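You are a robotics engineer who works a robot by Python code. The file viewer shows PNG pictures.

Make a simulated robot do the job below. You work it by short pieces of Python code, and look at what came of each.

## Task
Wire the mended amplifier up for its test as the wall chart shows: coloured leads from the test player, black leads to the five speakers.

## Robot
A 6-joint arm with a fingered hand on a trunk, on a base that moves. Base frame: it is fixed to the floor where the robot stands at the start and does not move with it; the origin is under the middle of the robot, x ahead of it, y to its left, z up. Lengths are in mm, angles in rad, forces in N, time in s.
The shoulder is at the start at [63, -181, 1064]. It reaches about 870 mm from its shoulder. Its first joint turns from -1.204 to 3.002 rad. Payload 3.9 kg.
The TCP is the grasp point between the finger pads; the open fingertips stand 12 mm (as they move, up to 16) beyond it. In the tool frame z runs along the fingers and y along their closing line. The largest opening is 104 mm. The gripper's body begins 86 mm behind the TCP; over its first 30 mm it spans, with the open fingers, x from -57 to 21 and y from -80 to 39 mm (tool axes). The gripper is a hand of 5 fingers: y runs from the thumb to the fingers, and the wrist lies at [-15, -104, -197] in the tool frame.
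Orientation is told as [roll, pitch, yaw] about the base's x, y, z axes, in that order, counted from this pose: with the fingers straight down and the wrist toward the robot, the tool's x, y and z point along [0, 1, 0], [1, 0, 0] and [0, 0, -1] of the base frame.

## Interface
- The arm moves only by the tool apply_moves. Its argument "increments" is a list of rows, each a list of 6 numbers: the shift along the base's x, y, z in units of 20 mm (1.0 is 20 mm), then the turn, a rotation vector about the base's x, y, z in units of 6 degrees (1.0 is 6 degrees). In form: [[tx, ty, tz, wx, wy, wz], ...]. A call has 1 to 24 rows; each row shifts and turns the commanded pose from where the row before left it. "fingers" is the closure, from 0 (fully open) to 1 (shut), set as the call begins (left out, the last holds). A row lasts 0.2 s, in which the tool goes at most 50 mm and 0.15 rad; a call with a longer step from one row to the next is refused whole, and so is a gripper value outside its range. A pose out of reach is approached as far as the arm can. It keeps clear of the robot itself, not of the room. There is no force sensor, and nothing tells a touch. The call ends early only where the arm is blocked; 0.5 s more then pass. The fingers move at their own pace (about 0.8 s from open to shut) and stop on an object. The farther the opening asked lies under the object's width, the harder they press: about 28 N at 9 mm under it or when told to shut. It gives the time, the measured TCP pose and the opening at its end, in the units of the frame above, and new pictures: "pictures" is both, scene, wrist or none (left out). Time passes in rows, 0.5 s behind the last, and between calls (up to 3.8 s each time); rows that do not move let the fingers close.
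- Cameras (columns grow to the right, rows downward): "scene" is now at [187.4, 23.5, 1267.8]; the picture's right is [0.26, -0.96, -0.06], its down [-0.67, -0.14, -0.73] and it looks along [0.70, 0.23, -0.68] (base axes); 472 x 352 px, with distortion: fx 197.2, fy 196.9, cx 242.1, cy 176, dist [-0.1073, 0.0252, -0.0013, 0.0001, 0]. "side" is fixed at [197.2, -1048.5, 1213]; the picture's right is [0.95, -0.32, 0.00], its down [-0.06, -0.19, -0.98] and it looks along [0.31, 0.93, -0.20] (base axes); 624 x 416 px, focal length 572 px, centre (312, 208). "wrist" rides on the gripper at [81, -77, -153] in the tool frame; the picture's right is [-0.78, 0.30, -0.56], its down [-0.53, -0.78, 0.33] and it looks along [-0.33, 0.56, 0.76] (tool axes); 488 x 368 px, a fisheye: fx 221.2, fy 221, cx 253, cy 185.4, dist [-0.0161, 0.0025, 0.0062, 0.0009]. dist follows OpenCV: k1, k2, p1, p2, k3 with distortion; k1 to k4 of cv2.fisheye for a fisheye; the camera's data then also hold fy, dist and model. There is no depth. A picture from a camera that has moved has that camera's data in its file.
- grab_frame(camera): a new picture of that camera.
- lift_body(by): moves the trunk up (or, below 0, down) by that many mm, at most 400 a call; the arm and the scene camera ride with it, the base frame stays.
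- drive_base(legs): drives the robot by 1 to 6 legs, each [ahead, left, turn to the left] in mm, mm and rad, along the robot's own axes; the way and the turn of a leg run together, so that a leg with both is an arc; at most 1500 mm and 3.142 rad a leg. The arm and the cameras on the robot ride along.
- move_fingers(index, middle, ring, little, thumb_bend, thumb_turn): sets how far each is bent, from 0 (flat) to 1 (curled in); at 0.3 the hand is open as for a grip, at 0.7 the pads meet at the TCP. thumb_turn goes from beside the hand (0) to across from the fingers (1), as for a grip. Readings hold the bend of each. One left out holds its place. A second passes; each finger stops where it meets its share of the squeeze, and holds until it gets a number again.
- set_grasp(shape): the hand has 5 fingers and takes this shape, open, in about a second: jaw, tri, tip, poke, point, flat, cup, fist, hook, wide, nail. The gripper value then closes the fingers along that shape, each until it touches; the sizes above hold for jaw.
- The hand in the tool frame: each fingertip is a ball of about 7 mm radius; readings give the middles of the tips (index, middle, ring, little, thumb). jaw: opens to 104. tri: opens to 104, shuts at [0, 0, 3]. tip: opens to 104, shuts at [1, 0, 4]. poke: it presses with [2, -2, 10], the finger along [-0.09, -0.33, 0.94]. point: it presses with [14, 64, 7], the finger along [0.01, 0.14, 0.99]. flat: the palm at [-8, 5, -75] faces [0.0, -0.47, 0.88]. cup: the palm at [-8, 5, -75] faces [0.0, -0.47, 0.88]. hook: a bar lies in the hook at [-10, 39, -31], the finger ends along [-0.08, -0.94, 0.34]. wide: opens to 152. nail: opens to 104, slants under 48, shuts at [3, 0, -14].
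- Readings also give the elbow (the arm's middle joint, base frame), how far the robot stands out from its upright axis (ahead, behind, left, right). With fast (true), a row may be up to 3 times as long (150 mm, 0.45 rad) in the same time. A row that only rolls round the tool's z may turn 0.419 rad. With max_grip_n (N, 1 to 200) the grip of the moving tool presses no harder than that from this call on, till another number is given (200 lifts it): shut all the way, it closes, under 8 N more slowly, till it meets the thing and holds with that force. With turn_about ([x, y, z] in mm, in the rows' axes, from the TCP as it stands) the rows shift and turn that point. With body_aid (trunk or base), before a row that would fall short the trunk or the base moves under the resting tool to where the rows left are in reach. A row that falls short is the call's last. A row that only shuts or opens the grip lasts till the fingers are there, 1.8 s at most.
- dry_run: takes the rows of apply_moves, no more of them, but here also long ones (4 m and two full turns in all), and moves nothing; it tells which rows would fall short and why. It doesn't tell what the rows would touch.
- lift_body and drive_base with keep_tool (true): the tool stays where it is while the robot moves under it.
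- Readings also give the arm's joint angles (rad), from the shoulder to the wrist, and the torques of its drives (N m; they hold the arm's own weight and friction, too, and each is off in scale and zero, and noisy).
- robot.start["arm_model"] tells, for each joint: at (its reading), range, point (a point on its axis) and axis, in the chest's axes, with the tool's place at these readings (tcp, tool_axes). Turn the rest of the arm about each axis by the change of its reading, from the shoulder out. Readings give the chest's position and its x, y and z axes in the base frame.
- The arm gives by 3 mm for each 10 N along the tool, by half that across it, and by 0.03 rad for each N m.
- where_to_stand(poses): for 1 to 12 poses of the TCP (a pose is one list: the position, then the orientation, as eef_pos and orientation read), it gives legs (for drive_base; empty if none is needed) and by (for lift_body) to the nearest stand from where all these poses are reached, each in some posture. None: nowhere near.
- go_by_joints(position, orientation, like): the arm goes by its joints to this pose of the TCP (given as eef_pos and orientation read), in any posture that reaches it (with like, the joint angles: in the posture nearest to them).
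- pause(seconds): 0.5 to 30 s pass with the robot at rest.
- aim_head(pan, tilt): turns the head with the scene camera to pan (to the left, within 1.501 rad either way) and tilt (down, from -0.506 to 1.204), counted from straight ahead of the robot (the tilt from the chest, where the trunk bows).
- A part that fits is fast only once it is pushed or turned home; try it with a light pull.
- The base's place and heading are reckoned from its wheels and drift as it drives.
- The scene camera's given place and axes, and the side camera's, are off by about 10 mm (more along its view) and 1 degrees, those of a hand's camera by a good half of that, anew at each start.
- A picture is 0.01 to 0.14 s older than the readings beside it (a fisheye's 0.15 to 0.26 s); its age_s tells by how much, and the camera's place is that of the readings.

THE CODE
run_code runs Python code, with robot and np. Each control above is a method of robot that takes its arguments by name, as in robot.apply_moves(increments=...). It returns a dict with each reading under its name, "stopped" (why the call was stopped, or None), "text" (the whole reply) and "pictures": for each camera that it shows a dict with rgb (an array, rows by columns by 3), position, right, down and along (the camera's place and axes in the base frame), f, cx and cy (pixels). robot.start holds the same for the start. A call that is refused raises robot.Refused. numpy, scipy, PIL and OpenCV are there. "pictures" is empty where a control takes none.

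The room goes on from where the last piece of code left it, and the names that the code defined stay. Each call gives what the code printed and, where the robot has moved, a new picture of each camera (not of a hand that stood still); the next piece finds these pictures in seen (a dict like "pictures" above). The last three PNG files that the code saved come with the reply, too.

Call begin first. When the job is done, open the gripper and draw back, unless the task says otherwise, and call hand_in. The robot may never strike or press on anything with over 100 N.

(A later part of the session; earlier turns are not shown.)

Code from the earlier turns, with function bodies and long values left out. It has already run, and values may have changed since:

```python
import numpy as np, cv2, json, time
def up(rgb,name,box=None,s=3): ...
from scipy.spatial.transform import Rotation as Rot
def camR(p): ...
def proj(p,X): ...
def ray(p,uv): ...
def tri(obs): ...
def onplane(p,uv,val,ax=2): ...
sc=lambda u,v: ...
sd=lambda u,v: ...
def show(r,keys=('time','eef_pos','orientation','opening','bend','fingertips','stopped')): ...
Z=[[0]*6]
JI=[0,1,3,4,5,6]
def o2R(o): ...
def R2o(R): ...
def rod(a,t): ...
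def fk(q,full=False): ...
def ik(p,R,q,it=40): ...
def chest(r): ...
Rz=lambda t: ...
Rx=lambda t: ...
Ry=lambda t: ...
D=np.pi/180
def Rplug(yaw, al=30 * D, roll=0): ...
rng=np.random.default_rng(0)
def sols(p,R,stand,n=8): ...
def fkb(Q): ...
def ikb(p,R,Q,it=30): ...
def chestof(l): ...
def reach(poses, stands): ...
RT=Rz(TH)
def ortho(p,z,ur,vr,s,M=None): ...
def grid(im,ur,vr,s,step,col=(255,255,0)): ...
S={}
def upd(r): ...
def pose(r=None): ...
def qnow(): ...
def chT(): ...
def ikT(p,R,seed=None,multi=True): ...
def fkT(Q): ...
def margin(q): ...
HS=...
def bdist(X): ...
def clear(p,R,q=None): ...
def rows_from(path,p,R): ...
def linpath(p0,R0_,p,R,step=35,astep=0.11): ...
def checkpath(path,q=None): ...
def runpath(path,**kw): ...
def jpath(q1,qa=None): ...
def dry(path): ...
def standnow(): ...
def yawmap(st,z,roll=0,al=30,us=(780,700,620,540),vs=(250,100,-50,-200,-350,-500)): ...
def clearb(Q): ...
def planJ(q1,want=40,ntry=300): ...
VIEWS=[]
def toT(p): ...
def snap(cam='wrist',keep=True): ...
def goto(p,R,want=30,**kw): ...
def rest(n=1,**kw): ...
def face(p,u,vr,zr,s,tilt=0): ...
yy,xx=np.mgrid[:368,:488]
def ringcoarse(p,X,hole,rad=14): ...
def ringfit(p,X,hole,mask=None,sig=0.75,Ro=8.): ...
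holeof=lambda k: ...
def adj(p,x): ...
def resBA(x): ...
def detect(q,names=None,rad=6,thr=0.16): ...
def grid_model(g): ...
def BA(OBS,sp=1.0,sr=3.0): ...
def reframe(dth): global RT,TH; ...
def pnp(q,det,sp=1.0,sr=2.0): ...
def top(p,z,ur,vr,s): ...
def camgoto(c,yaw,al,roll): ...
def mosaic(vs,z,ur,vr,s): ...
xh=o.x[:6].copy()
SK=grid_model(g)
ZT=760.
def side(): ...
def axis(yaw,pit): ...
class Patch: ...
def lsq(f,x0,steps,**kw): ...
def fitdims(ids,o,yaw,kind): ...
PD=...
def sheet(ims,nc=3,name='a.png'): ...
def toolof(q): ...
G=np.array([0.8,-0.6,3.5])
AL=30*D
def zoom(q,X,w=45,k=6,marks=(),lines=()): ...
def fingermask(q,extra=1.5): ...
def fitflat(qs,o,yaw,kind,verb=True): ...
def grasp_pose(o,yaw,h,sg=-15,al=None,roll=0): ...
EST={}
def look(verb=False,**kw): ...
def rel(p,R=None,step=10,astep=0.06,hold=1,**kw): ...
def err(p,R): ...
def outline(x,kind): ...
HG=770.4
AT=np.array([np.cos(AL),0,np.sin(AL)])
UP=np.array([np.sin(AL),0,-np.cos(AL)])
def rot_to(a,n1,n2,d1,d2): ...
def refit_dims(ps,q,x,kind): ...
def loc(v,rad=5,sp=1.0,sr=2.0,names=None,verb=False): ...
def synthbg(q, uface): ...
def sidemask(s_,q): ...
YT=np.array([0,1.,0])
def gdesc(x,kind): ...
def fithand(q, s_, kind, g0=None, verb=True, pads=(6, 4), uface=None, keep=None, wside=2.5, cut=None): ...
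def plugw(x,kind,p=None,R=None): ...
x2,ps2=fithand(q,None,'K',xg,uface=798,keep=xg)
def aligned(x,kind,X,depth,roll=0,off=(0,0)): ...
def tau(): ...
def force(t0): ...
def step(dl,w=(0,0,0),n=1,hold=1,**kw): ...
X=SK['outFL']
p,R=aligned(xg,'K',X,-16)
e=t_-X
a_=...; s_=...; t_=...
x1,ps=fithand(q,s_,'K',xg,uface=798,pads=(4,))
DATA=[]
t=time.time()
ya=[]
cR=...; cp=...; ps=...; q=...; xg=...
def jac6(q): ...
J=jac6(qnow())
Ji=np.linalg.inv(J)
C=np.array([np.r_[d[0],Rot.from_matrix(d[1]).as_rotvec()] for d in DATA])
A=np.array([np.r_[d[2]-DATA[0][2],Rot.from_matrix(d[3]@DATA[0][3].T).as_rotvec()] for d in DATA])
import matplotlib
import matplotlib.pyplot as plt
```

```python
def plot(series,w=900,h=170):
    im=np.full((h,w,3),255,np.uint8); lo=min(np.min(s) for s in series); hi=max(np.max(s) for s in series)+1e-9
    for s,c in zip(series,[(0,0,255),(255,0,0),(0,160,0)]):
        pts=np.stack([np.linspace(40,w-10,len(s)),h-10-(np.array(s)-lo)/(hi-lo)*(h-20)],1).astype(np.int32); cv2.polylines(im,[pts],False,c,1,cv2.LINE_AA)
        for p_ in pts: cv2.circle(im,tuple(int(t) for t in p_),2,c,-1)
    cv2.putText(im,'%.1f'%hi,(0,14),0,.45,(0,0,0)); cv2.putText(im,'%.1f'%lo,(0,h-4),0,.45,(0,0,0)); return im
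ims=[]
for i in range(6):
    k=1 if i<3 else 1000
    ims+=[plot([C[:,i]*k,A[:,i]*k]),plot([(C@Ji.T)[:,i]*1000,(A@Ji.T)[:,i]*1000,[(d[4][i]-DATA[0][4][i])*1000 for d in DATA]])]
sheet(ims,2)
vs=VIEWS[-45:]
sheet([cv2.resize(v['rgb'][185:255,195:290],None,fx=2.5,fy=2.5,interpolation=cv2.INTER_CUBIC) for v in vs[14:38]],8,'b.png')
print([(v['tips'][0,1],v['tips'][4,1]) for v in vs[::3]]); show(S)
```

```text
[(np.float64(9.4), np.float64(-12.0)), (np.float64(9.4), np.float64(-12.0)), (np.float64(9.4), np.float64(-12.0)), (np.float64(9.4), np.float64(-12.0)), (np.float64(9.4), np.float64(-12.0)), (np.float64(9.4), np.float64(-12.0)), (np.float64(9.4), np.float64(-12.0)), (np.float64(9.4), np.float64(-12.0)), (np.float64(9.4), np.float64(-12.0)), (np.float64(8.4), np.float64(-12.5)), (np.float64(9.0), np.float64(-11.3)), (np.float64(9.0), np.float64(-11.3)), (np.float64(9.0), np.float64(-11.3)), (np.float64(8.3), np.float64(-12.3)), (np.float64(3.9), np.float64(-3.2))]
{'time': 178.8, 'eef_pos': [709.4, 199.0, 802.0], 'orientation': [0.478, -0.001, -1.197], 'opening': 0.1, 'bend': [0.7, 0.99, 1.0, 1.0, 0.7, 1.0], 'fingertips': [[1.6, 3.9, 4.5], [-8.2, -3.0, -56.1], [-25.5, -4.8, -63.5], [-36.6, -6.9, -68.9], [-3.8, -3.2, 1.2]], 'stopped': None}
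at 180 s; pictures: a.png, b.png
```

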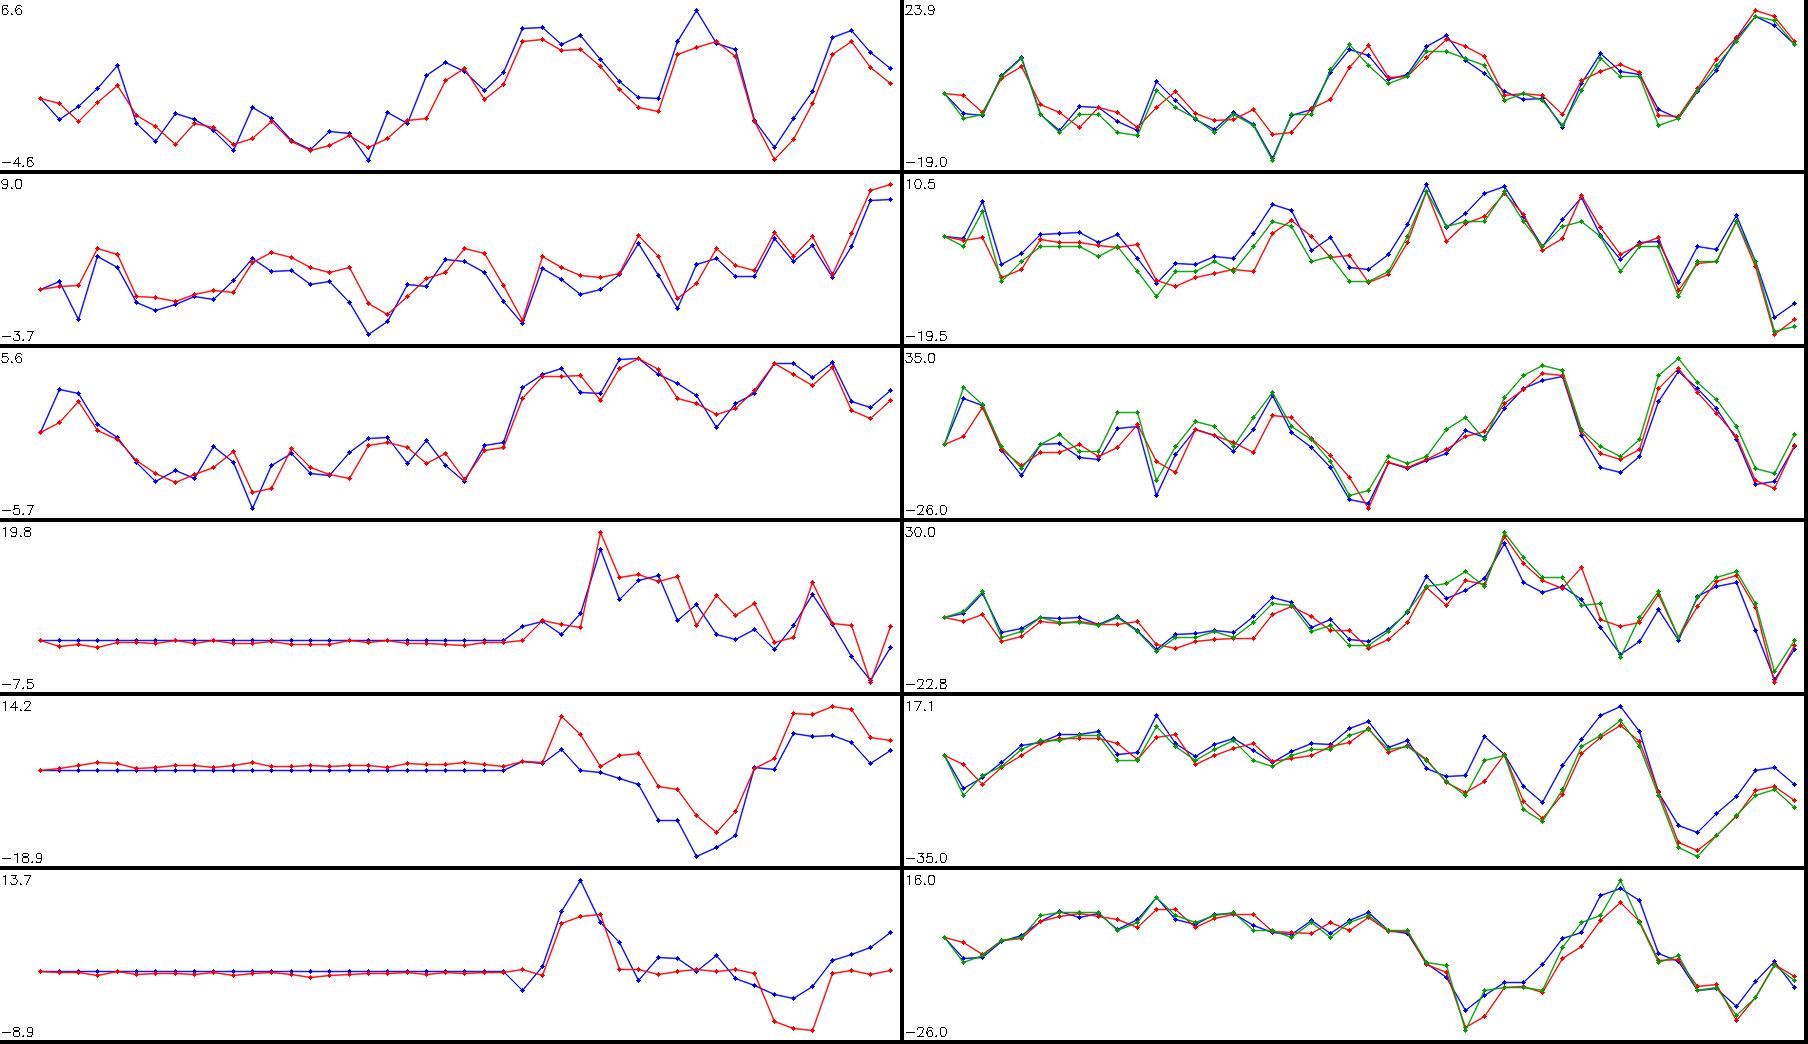

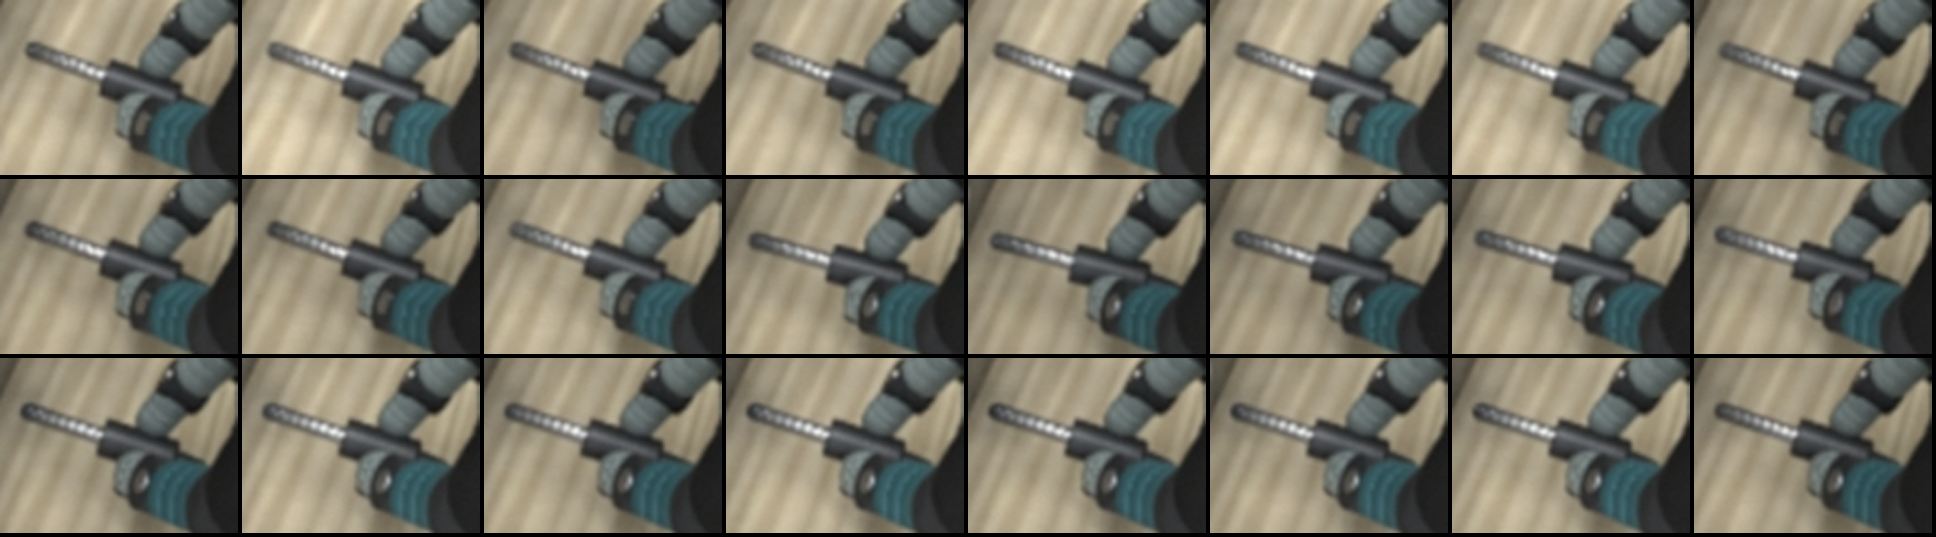

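```python
sheet([cv2.resize(v['rgb'][185:255,195:290],None,fx=4,fy=4,interpolation=cv2.INTER_CUBIC) for v in vs[35:45]],5,'b.png')
step([0,0,12],fingers=0.76,hold=4); q=look(); p0=EST['p'].copy(); R0_=EST['R'].copy(); cum=np.zeros(3)
for dl,h in (([0,3,0],1),([0,0,0],3),([0,-3,0],3),([0,0,0],3),([0,1,0],3),([0,1,0],3),([0,.5,0],3),([0,.5,0],3),([0,-.5,0],3),([0,-.5,0],3),([0,0,.5],3),([0,0,.5],3),([0,0,.5],3),([2,0,0],3),([2,0,0],3)):
    step(dl,hold=h); cum+=dl; q=look(); print(S['time'],cum,EST['p']-p0-cum,Rot.from_matrix(EST['R']@R0_.T).as_rotvec()*1000,len(q['det']))
```

```text
183.4 [0. 3. 0.] [ 0.02 -1.15  0.33] [-0.18 -0.22 -0.32] 11
184.3 [0. 3. 0.] [0.08 0.04 0.35] [-0.3  -0.64 -0.09] 12
185.2 [0. 0. 0.] [0.36 0.14 0.69] [ 0.37  0.41 -0.35] 12
186.1 [0. 0. 0.] [0.35 0.37 0.72] [ 0.11  0.4  -0.49] 12
187.0 [0. 1. 0.] [ 0.33 -0.64  0.73] [ 0.04  0.41 -0.54] 12
187.9 [0. 2. 0.] [ 0.37 -0.11  0.04] [-0.61 -0.5  -0.26] 12
188.8 [0.  2.5 0. ] [ 1.22 -0.34  0.51] [-0.36  0.15 -0.64] 11
189.7 [0. 3. 0.] [0.95 0.03 0.64] [-0.43 -0.3  -0.49] 12
190.6 [0.  2.5 0. ] [0.24 0.12 0.34] [-0.34 -0.47  0.  ] 12
191.5 [0. 2. 0.] [ 0.93 -0.13  0.75] [ 0.11  0.39 -0.35] 12
192.4 [0.  2.  0.5] [ 0.93 -0.11  0.23] [-0.11  0.01 -0.44] 11
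193.3 [0. 2. 1.] [ 0.91 -0.09 -0.27] [-0.09 -0.05 -0.31] 11
194.2 [0.  2.  1.5] [ 0.42 -0.21 -0.05] [-0.37 -0.68  0.05] 12
195.1 [2.  2.  1.5] [0.28 0.32 0.34] [ 0.23 -0.   -0.22] 11
196.0 [4.  2.  1.5] [0.14 0.29 0.6 ] [-0.35  0.26 -0.64] 10
at 196 s; pictures: scene, wrist, side, b.png
```

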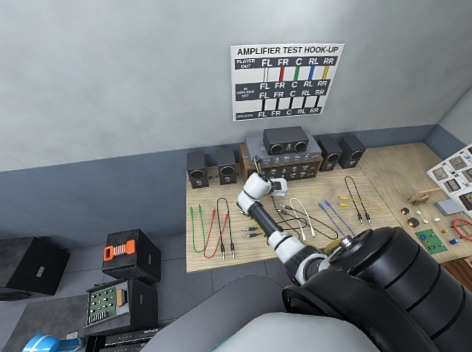

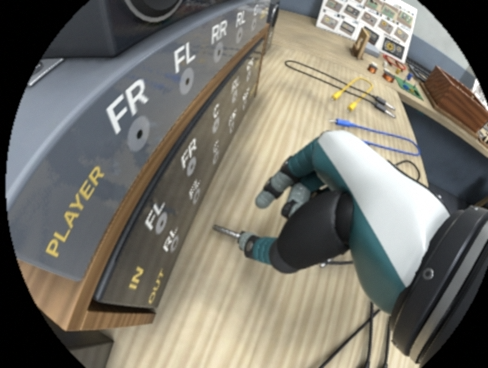

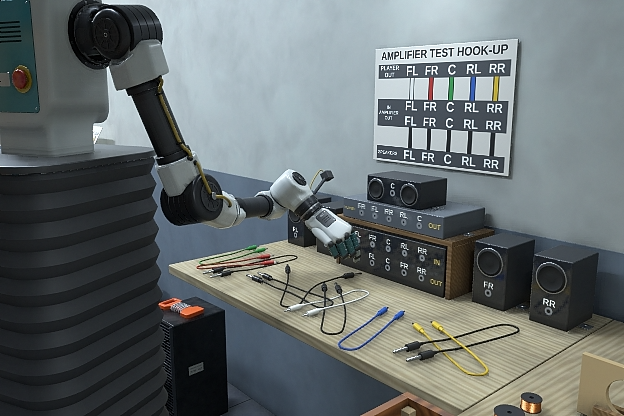

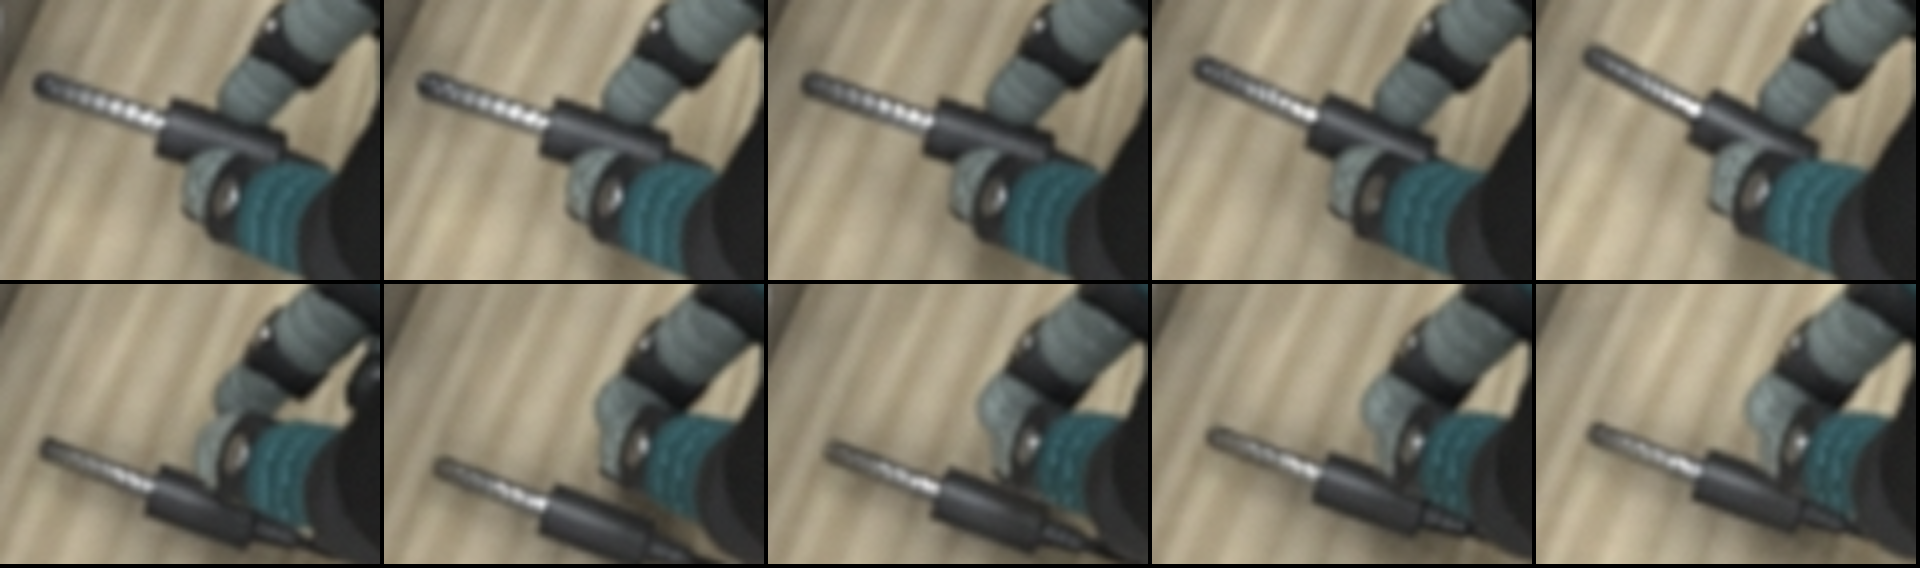

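```python
def rel(p,R=None,step=10,astep=0.06,hold=4,**kw):
    R=EST['R'] if R is None else R; p=np.array(p,float)
    rows=rows_from(linpath(EST['p'],EST['R'],p,R,step,astep),EST['p'],EST['R'])+Z*hold
    for i in range(0,len(rows),24):
        r=upd(robot.apply_moves(increments=rows[i:i+24],**kw))
        if r['stopped']: print('STOPPED',r['stopped']); break
    EST['p'],EST['R']=p,R; return r
def step(dl,w=(0,0,0),n=1,hold=4,**kw):
    r=upd(robot.apply_moves(increments=[list(np.r_[RT@np.array(dl,float)/20,RT@np.array(w,float)/(6*D)]/n)]*n+Z*hold,**kw))
    if r['stopped']: print('STOPPED',r['stopped'])
    if 'p' in EST: EST['p']=EST['p']+dl; EST['R']=Rot.from_rotvec(w).as_matrix()@EST['R']
    return r
def gh(): return round(float((EST['p']+EST['R']@G)[2]),1)
q=look(); t_=onplane(q,[213,226],766)[0]; x,ps=fitflat([q],t_-29.6*axis(0,0),0,'K')
p,R=grasp_pose(x,x[3],HG); print(clear(p,R)); rel(p+[0,0,6],R); q=look(); x,ps=fitflat([q],x,x[3],'K'); p,R=grasp_pose(x,x[3],HG+1); rel(p,R); q=look(); t0=tau(); print(err(p,R),gh())
ims=[zoom(q,EST['p'],45,4)]
rest(5,fingers=1.0,max_grip_n=3); rest(3); q=look(); print(gh(),force(t0),S['opening'],S['fingertips'][0],S['fingertips'][4]); ims.append(zoom(q,EST['p'],45,4))
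for k in range(4):
    step([0,0,-1.5]); q=look(); F=force(t0); print(gh(),F,S['opening'],S['fingertips'][0],S['fingertips'][4]); ims.append(zoom(q,EST['p'],45,4))
    if F[2]<-7: break
sheet(ims,5)
```

```text
flat [746.22 -89.91 765.95] [-1.54  0.01] rms 0.78
(18.0, 9)
flat [746.82 -89.84 766.08] [-1.17 -0.01] rms 1.43
[ 0.17 -0.1  -0.2   0.03  0.05 -0.07] 771.2
771.4 [ 0.12 -0.12 -0.31] 10.1 [1.1, 11.9, 4.4] [-0.2, -12.2, 3.2]
770.3 [-0.85  0.49 -1.05] 11.2 [0.6, 12.7, 4.2] [0.9, -11.7, 2.6]
770.0 [ 0.94  0.1  -3.66] 11.5 [0.6, 12.7, 4.2] [0.9, -11.2, 2.8]
769.9 [ 1.31  0.04 -6.69] 9.0 [-0.1, 13.6, 4.3] [0.9, -11.2, 2.8]
770.2 [ 3.18 -1.72 -9.53] 8.7 [1.4, 13.7, 4.1] [0.9, -11.2, 2.8]
at 206 s; pictures: scene, wrist, side, a.png
```

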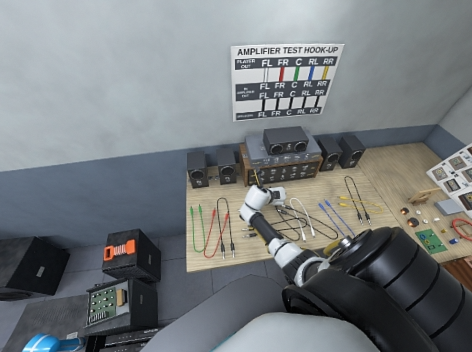

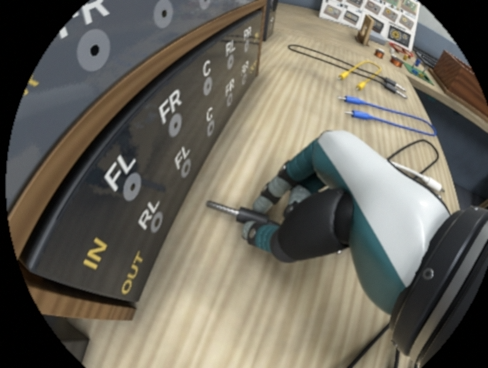

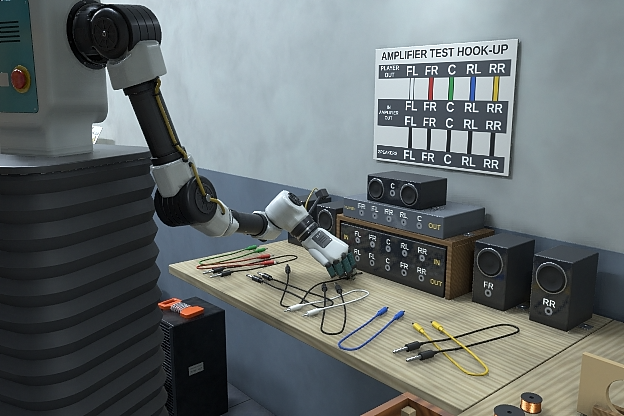

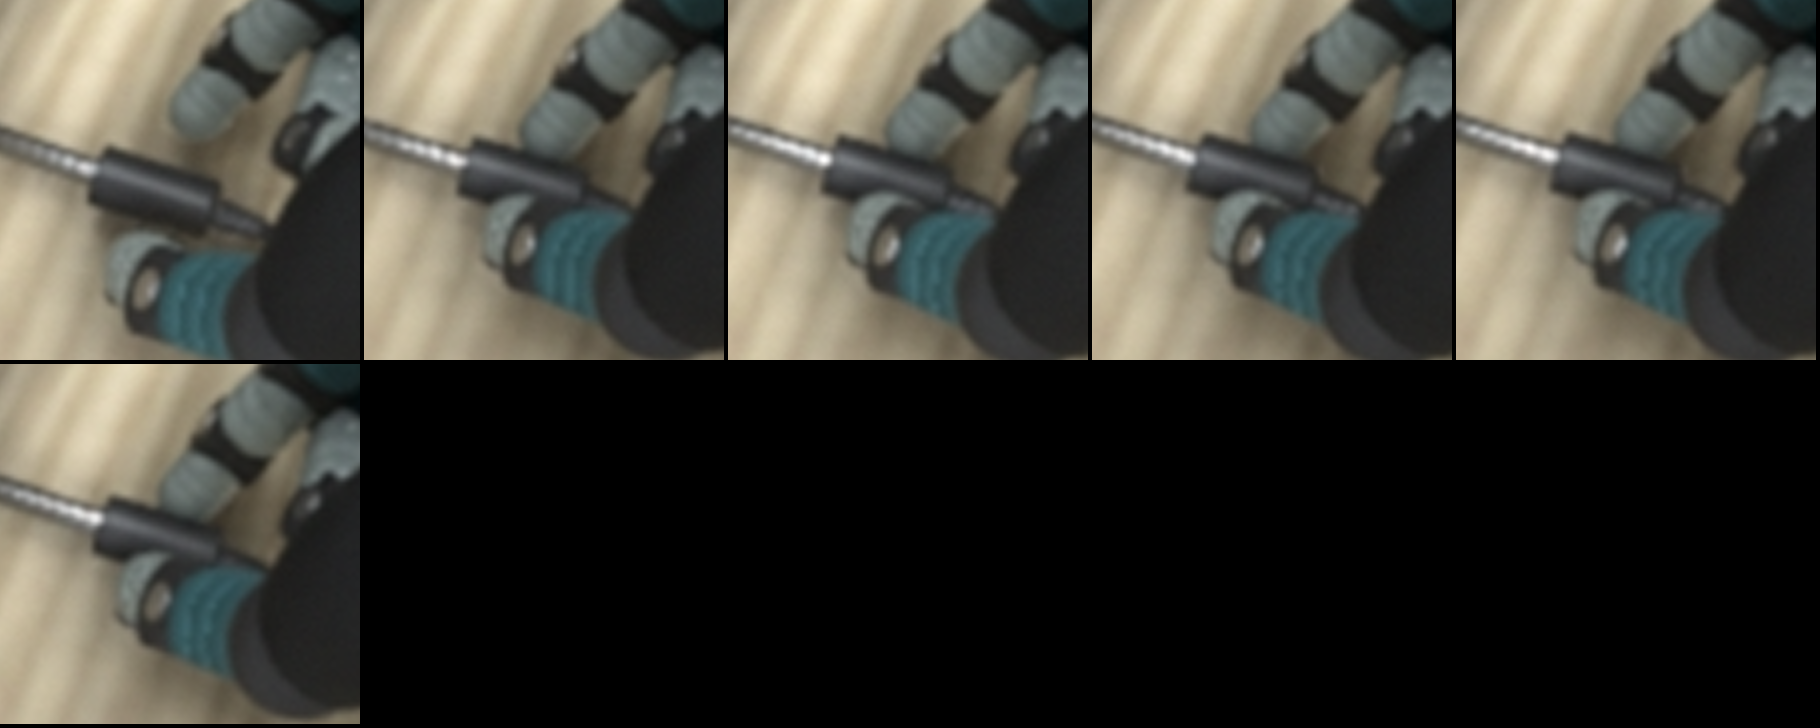

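```python
step([0,0,3],fingers=1.0,max_grip_n=9); q=look(); x0,_=fithand(q,None,'K',keep=np.r_[G+15*AT-4*UP,0,0]); print(S['opening'])
step([0,0,22],n=3); q=look(); x0,_=fithand(q,None,'K',x0,keep=x0); print(S['opening'])
ims=[]
for p,y in (([690,-110,790],-20),([695,-110,786],-8)):
    R=Rplug(y*D); rel(p,R,step=20,astep=.1); q=look(); s_=side(); xg,ps=fithand(q,s_,'K',x0); ims+=[ps[0].pic(4),ps[1].pic(12)]; print(S['opening'])
sheet(ims,2)
```

```text
hand s=-14.0 y=-0.2 up=-4.0 yaw=0.3 pitch=-0.0 tip [43.6  0.  -4. ] rms 1.49
9.0
hand s=-17.4 y=-1.0 up=-4.0 yaw=7.8 pitch=-0.0 tip [46.7  5.4 -4. ] rms 0.99
0.1
hand s=-17.0 y=14.9 up=-1.3 yaw=-18.1 pitch=-1.2 tip [49.1  0.9 -2.2] rms 2.3
0.1
hand s=-22.2 y=0.5 up=-4.5 yaw=5.8 pitch=4.2 tip [51.7  5.8 -0.7] rms 2.02
0.1
at 213 s; pictures: scene, wrist, side, a.png
```

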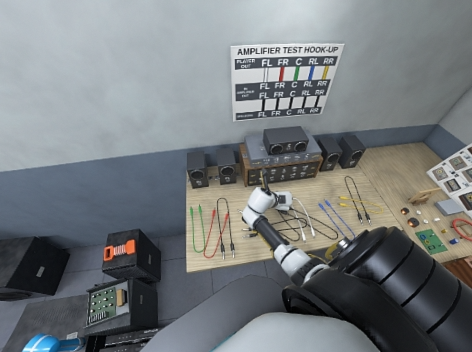

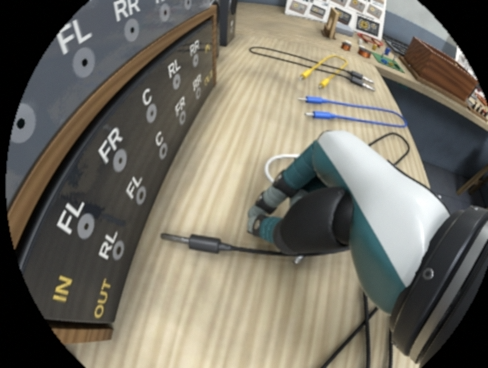

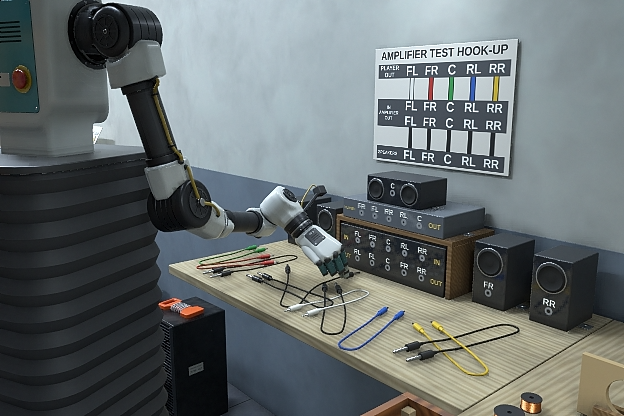

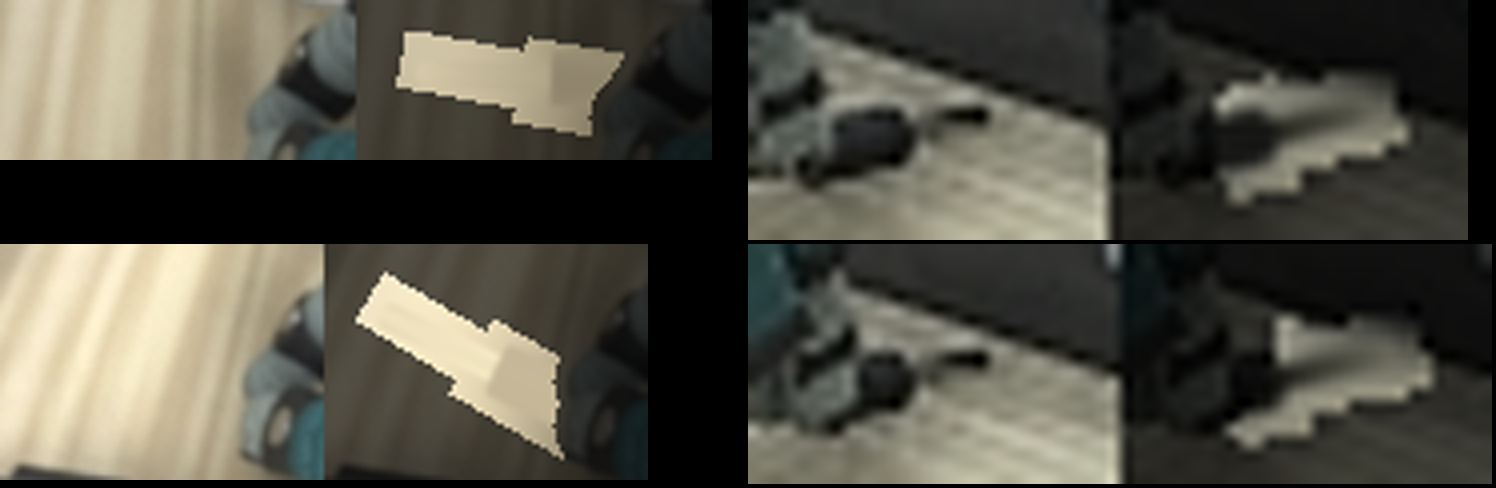

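```python
sheet([cv2.resize(v['rgb'][175:265,195:300],None,fx=6,fy=6,interpolation=cv2.INTER_CUBIC) for v in VIEWS[-5:-2]],3,'a.png')
for v in VIEWS[-5:]: print(v['tips'][0],v['tips'][4])
print(S['text'])
```

```text
[ 1.4 13.7  4.1] [  0.9 -11.2   2.8]
[ 0.7 12.   4. ] [  0.9 -11.2   2.8]
[1.7 4.8 5.1] [ 0.1 -6.5  2.8]
[2.2 5.2 4.9] [-1.3 -4.   3.5]
[2.2 5.2 4.9] [-1.3 -4.   3.5]
time: 212.7
eef_pos: [683.0, 170.9, 786.5]
orientation: [0.526, -0.001, -1.305]
opening: 0.1
shape: tip
bend: [0.69, 1.0, 1.0, 1.0, 0.7, 1.0]
fingertips: [[2.2, 5.2, 4.9], [-8.9, -1.7, -59.0], [-25.8, -4.8, -65.7], [-37.2, -6.4, -69.6], [-1.3, -4.0, 3.5]]
joint angles: [0.024, 0.222, 0.0, 1.335, -0.602, -1.375, 2.443]
joint torques: [8.61, 4.31, -0.09, 6.47, -1.44, -0.16, -0.06]
elbow: [296.6, 66.1, 996.1]
joints allow a turn about the tool's z of: [0.698, -1.92]
trunk travel left (down, up): [-423.0, 35.0]
robot x, y, heading: [82.5, 203.4, 0.835]
stands out: [397.0, 322.0, 293.0, 490.0]
chest position: [60.8, 178.0, 1318.9]
chest axes: [[0.6719, 0.7407, -0.0041], [-0.7407, 0.6719, 0.0028], [0.0048, 0.0012, 1.0]]
head pan, tilt: [-0.599, 0.85]
at 213 s; pictures: a.png
```

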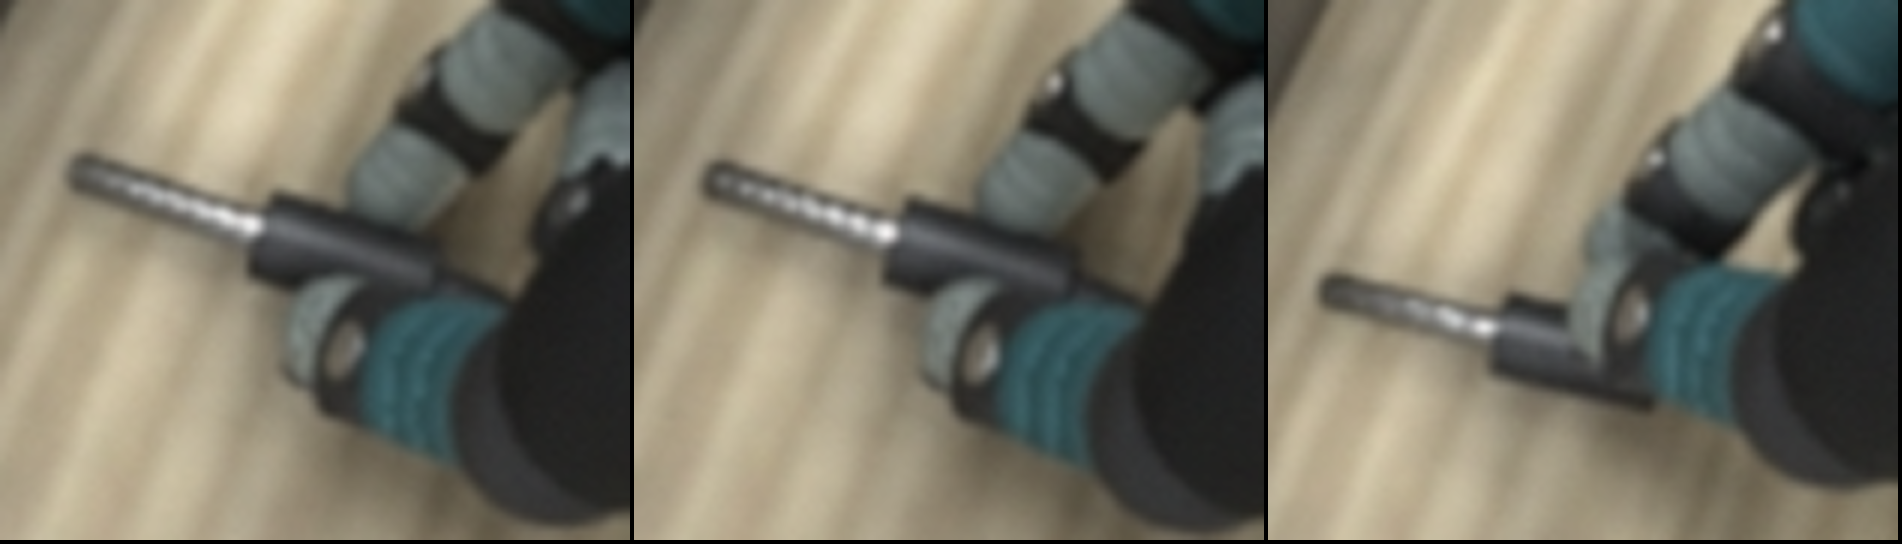

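```python
step([0,0,30],n=2,fingers=0.6,max_grip_n=200)
R=Rplug(20*D,0); r=goto([640,-300,840],R); print(qnow())
upd(robot.set_grasp(shape='nail')); ims=[]
for f in (0.5,0.6,0.7,0.76,0.8,0.85,0.9,0.95,1.0):
    rest(5,fingers=f); q=snap(); s_=side(); print(f,S['opening'],S['bend'],S['fingertips'][0],S['fingertips'][4],S['fingertips'][1])
    if f in (0.6,0.76,0.85,0.9,1.0): ims.append(np.vstack([zoom(adj(q,xh),pose()[0]+[0,0,10],48,4),zoom(s_,pose()[0]+[0,0,10],24,8)]))
sheet(ims,5)
```

```text
[-0.46  0.99  1.66  0.29 -1.33  1.96]
0.5 52.3 [0.56, 0.93, 0.95, 0.96, 0.38, 1.0] [-0.2, 33.1, -11.0] [0.6, -33.9, -11.5] [-8.0, -2.5, -47.0]
0.6 42.5 [0.64, 0.93, 0.95, 0.96, 0.42, 1.0] [0.1, 28.1, -14.4] [1.1, -29.2, -15.4] [-9.8, -3.1, -46.5]
0.7 31.4 [0.7, 0.93, 0.95, 0.96, 0.5, 1.0] [1.8, 22.9, -14.4] [2.8, -22.9, -14.8] [-9.8, -3.1, -46.5]
0.76 25.1 [0.71, 0.93, 0.95, 0.96, 0.5, 1.0] [1.5, 20.0, -14.0] [1.5, -20.4, -15.9] [-8.7, -4.2, -47.6]
0.8 20.5 [0.72, 0.93, 0.95, 0.96, 0.5, 1.0] [2.9, 17.0, -14.6] [2.3, -18.2, -14.6] [-8.7, -4.2, -47.6]
0.85 15.7 [0.73, 0.93, 0.95, 0.96, 0.5, 1.0] [2.5, 15.1, -13.3] [2.3, -15.9, -14.8] [-8.7, -4.2, -47.6]
0.9 10.7 [0.74, 0.93, 0.95, 0.96, 0.5, 1.0] [3.1, 11.9, -13.8] [2.0, -13.3, -14.8] [-8.7, -4.2, -47.6]
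0.95 5.7 [0.74, 0.93, 0.95, 0.96, 0.5, 1.0] [2.9, 9.5, -14.1] [2.7, -10.4, -15.0] [-8.3, -4.0, -48.8]
1.0 0.4 [0.77, 1.0, 1.0, 1.0, 0.53, 1.0] [4.0, 4.9, -14.8] [3.4, -4.5, -15.6] [-7.9, -3.1, -57.3]
at 232 s; pictures: scene, wrist, side, a.png
```

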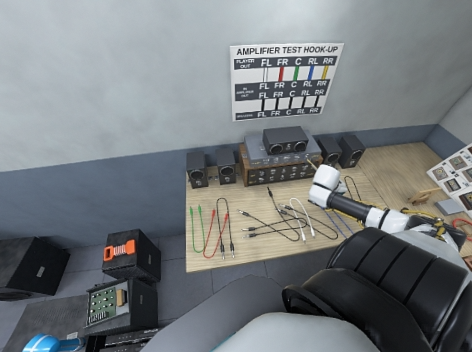

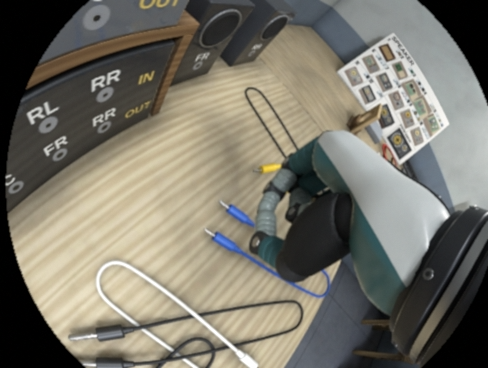

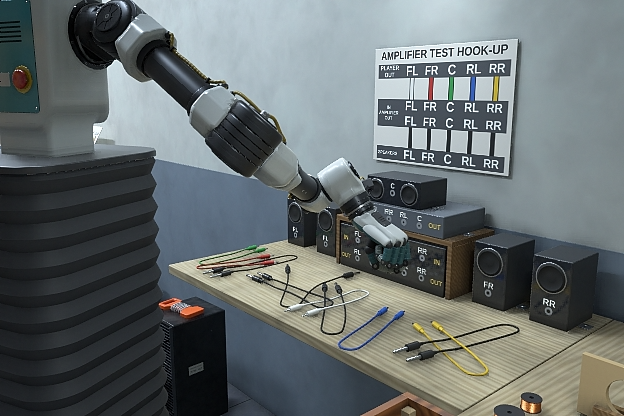

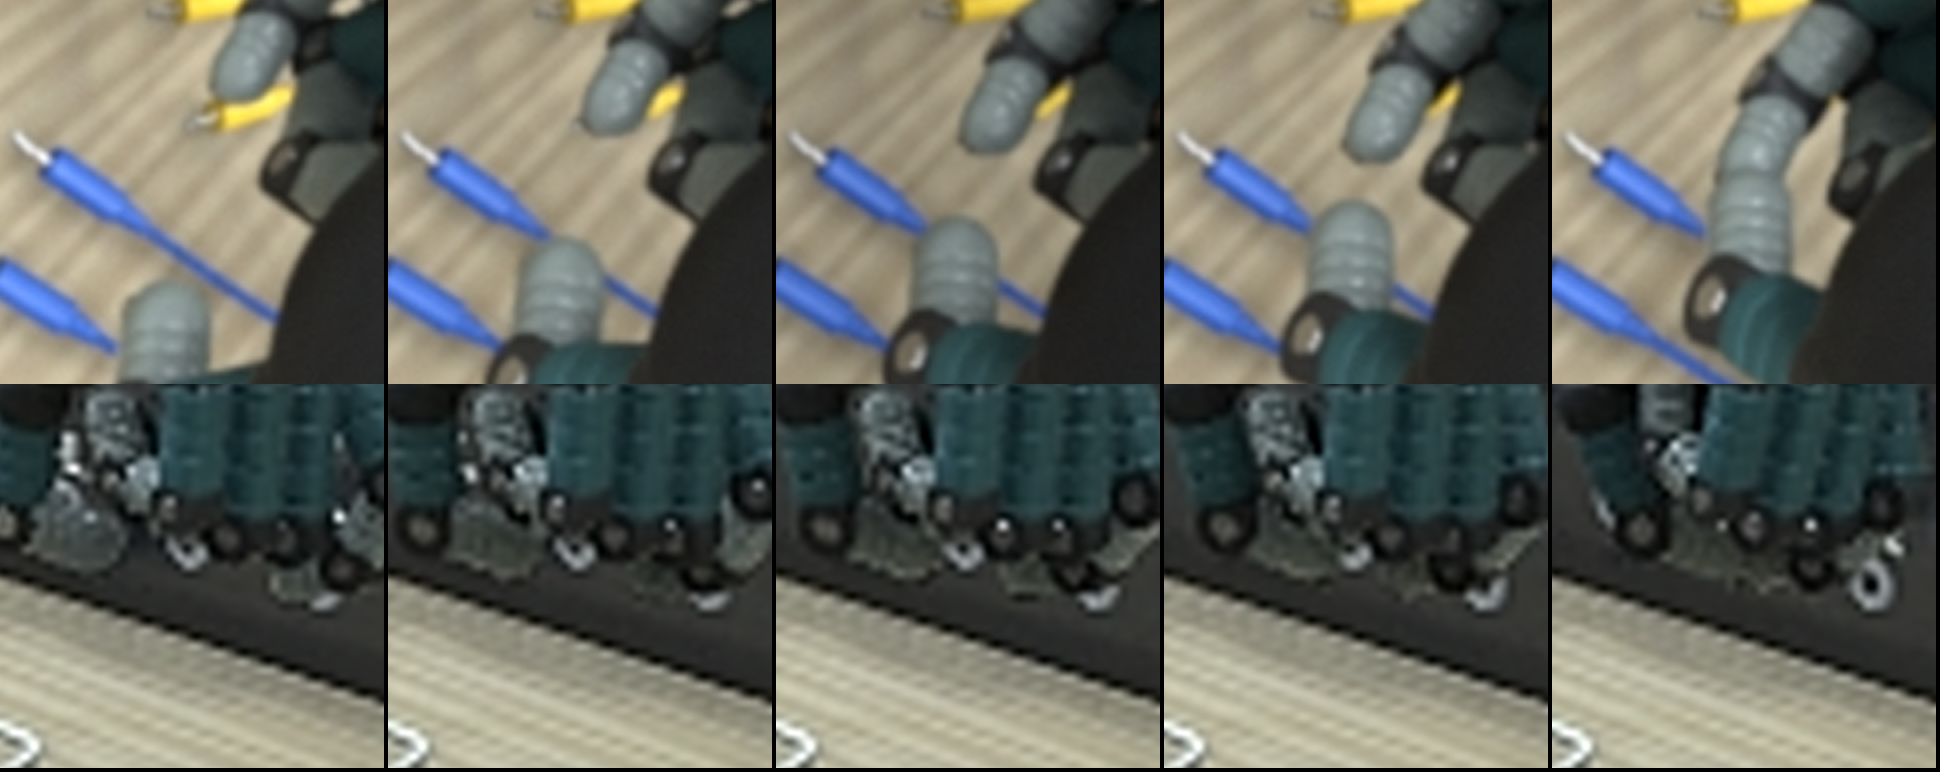

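```python
upd(robot.set_grasp(shape='tip')); rest(4,fingers=0.78,max_grip_n=200)
def pick(o,yaw,kind,F=12,sg=-15,h=770.7,fo=None,al=None,lift=24,roll=0,show_=True):
    fo=fo or (0.77 if kind=='K' else 0.79)
    p,R=grasp_pose(o,yaw,h,sg,al,roll); qq=ikT(p,R); qq2=ikT(p+[0,0,30],R)
    if qq is None or qq2 is None or min(margin(qq),margin(qq2))<0.03: print('unreachable',qq,qq2); return None
    if goto(p+[0,0,30],R,fingers=fo,max_grip_n=200) is None: return None
    rest(4); q=look(); x,ps=fitflat([q],o,yaw,kind); p,R=grasp_pose(x,x[3],h,sg,al,roll)
    rel(p+[0,0,9],R); q=look(); x,ps=fitflat([q],x,x[3],kind); ims=[ps[0].pic(4)]; p,R=grasp_pose(x,x[3],h,sg,al,roll)
    rel(p,R); q=look(); e=err(p,R); print('at',e,gh())
    if np.abs(e[:3]).max()>0.7: rel(p,R); q=look(); print('at',err(p,R),gh())
    ims.append(zoom(q,EST['p'],45,4)); t0=tau()
    rest(6,fingers=1.0,max_grip_n=F); q=look(); print('shut',S['opening'],S['fingertips'][0],S['fingertips'][4],gh(),force(t0)); ims.append(zoom(q,EST['p'],45,4))
    x0=np.r_[G-sg*AT-(gh()-ZT-PD[kind]['rb'])*UP,0,0]; x0,_=fithand(q,None,kind,x0,keep=x0)
    step([0,0,lift],n=3); q=look(); print('lifted',S['opening'],S['fingertips'][0],S['fingertips'][4]); ims.append(zoom(q,EST['p'],45,4))
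    if show_: sheet(ims,4)
    if S['opening']<1.0: print('EMPTY'); return None
    x0,_=fithand(q,None,kind,x0,keep=x0); return x0
xg=pick([643,-293],15*D,'C')
```

```text
flat [ 642.11 -293.25  764.9 ] [16.82 -0.01] rms 0.79
flat [ 642.06 -293.16  764.89] [15.94  0.06] rms 1.65
at [-0.44 -0.21 -0.19 -0.15  0.18  0.09] 770.5
shut 3.2 [1.0, 7.3, 4.4] [0.6, -10.0, 3.1] 771.3 [-0.39  0.5  -2.27]
hand s=-14.7 y=-2.2 up=-6.4 yaw=6.7 pitch=-0.0 tip [28.5  1.1 -6.4] rms 1.12
lifted 0.1 [2.1, 3.1, 3.9] [-1.0, -6.7, 2.3]
EMPTY
at 245 s; pictures: scene, wrist, side, a.png
```

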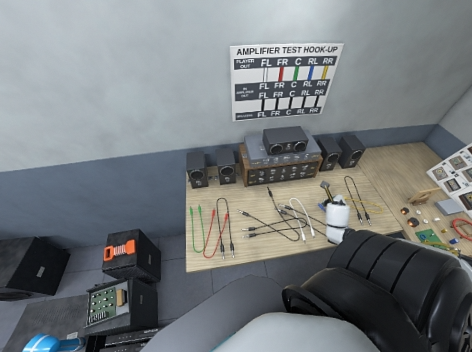

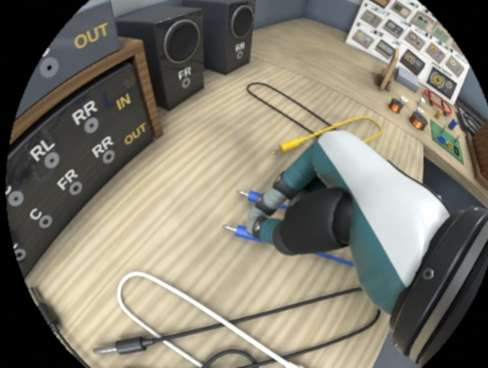

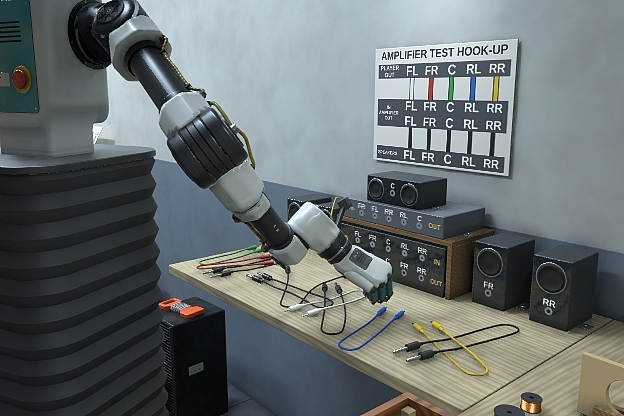

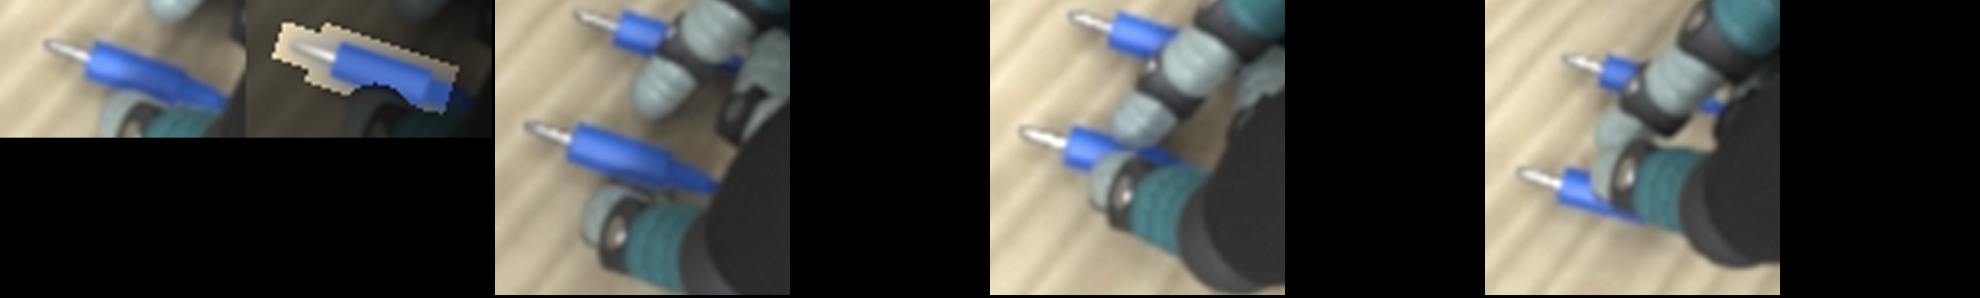

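```python
def setgrip(shape,al):
    global G,AL,AT,UP,SHAPE
    SHAPE=shape; AL=al*D; G=np.array([0.8,-0.6,3.5]) if shape=='tip' else np.array([2.5,-0.5,-14.5]); AT=np.array([np.cos(AL),0,np.sin(AL)]); UP=np.array([np.sin(AL),0,-np.cos(AL)])
def fcaps(q):
    T=q['tips']
    if T[0][2]>-5: return [(T[0],T[0]+[1,14,-15],7.5),(T[0]+[1,14,-15],T[0]+[3,28,-38],8.5),(T[4],T[4]+[0,-12,-19],8),(T[4]+[0,-12,-19],T[4]+[0,-20,-55],10)]
    return [(T[0],T[0]+[0,19,-6],7.3),(T[0]+[0,19,-6],T[0]+[1,36,-22],8.5),(T[4],T[4]+[0,-25,-4],8.3),(T[4]+[0,-25,-4],T[4]+[0,-28,-40],10)]
def fingermask(q,extra=1.5):
    p,R=toolof(q); m=np.zeros((368,488),np.uint8)
    for A,B,r in fcaps(q):
        for t in np.linspace(0,1,10):
            X=p+R@(A+(B-A)*t); c=proj(q,X)[0]; cv2.circle(m,(int(round(c[0]*16)),int(round(c[1]*16))),int(16*221*(r+extra)/np.linalg.norm(X-q['position'])),1,-1,8,4)
    cv2.fillPoly(m,[np.array([(283,215),(283,170),(295,142),(325,124),(355,128),(400,160),(455,200),(488,200),(488,368),(385,368),(388,318),(345,265),(290,284),(268,262),(280,235)])],1)
    m[np.hypot(xx-253,yy-185.4)>238]=1
    return m>0
def sidemask(s_,q):
    p,R=toolof(q); m=np.zeros(s_['rgb'].shape[:2],np.uint8)
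    for A,B,r_ in fcaps(q)+[(np.array([-9,0,-33.]),np.array([-10,35,-31.]),10)]:
        for t in np.linspace(0,1,10):
            X=p+R@(A+(B-A)*t); c=proj(s_,X)[0]; cv2.circle(m,(int(round(c[0]*16)),int(round(c[1]*16))),int(16*(571.5*(r_+0.5)/np.linalg.norm(X-s_['position'])+0.5)),1,-1,8,4)
    return m>0
HS[-1]=[0,-40,-22,9]
def touch(dz=1.5,n=8,thr=2.5):
    t0=tau()
    for k in range(n):
        step([0,0,-dz]); look(); F=force(t0); print('  down',gh(),F)
        if F[2]<-thr: return True
    return False
step([0,0,10],fingers=0.75,max_grip_n=200); upd(robot.set_grasp(shape='nail')); setgrip('nail',24); rest(4,fingers=0.8)
q=look(); x,ps=fitflat([q],[642,-293],16*D,'C')
p,R=grasp_pose(x,x[3],777); print(ikT(p,R),clear(p,R)); rel(p+[0,0,10],R); look(); rel(p,R); q=look(); print(err(p,R))
touch(); q=EST['q']
sheet([zoom(q,EST['p']+EST['R']@G,50,6),zoom(side(),EST['p'],40,8)])
```

```text
flat [ 640.18 -290.95  764.9 ] [19.12 -0.  ] rms 0.8
[-0.52  0.74  1.41 -0.19 -0.77  2.37] (13.3, 11)
[-0.76  0.46 -0.02  0.11 -0.14  0.27]
  down 775.8 [ 0.3   0.14 -1.29]
  down 775.2 [ 1.4  -0.72 -4.9 ]
at 256 s; pictures: scene, wrist, side, a.png
```

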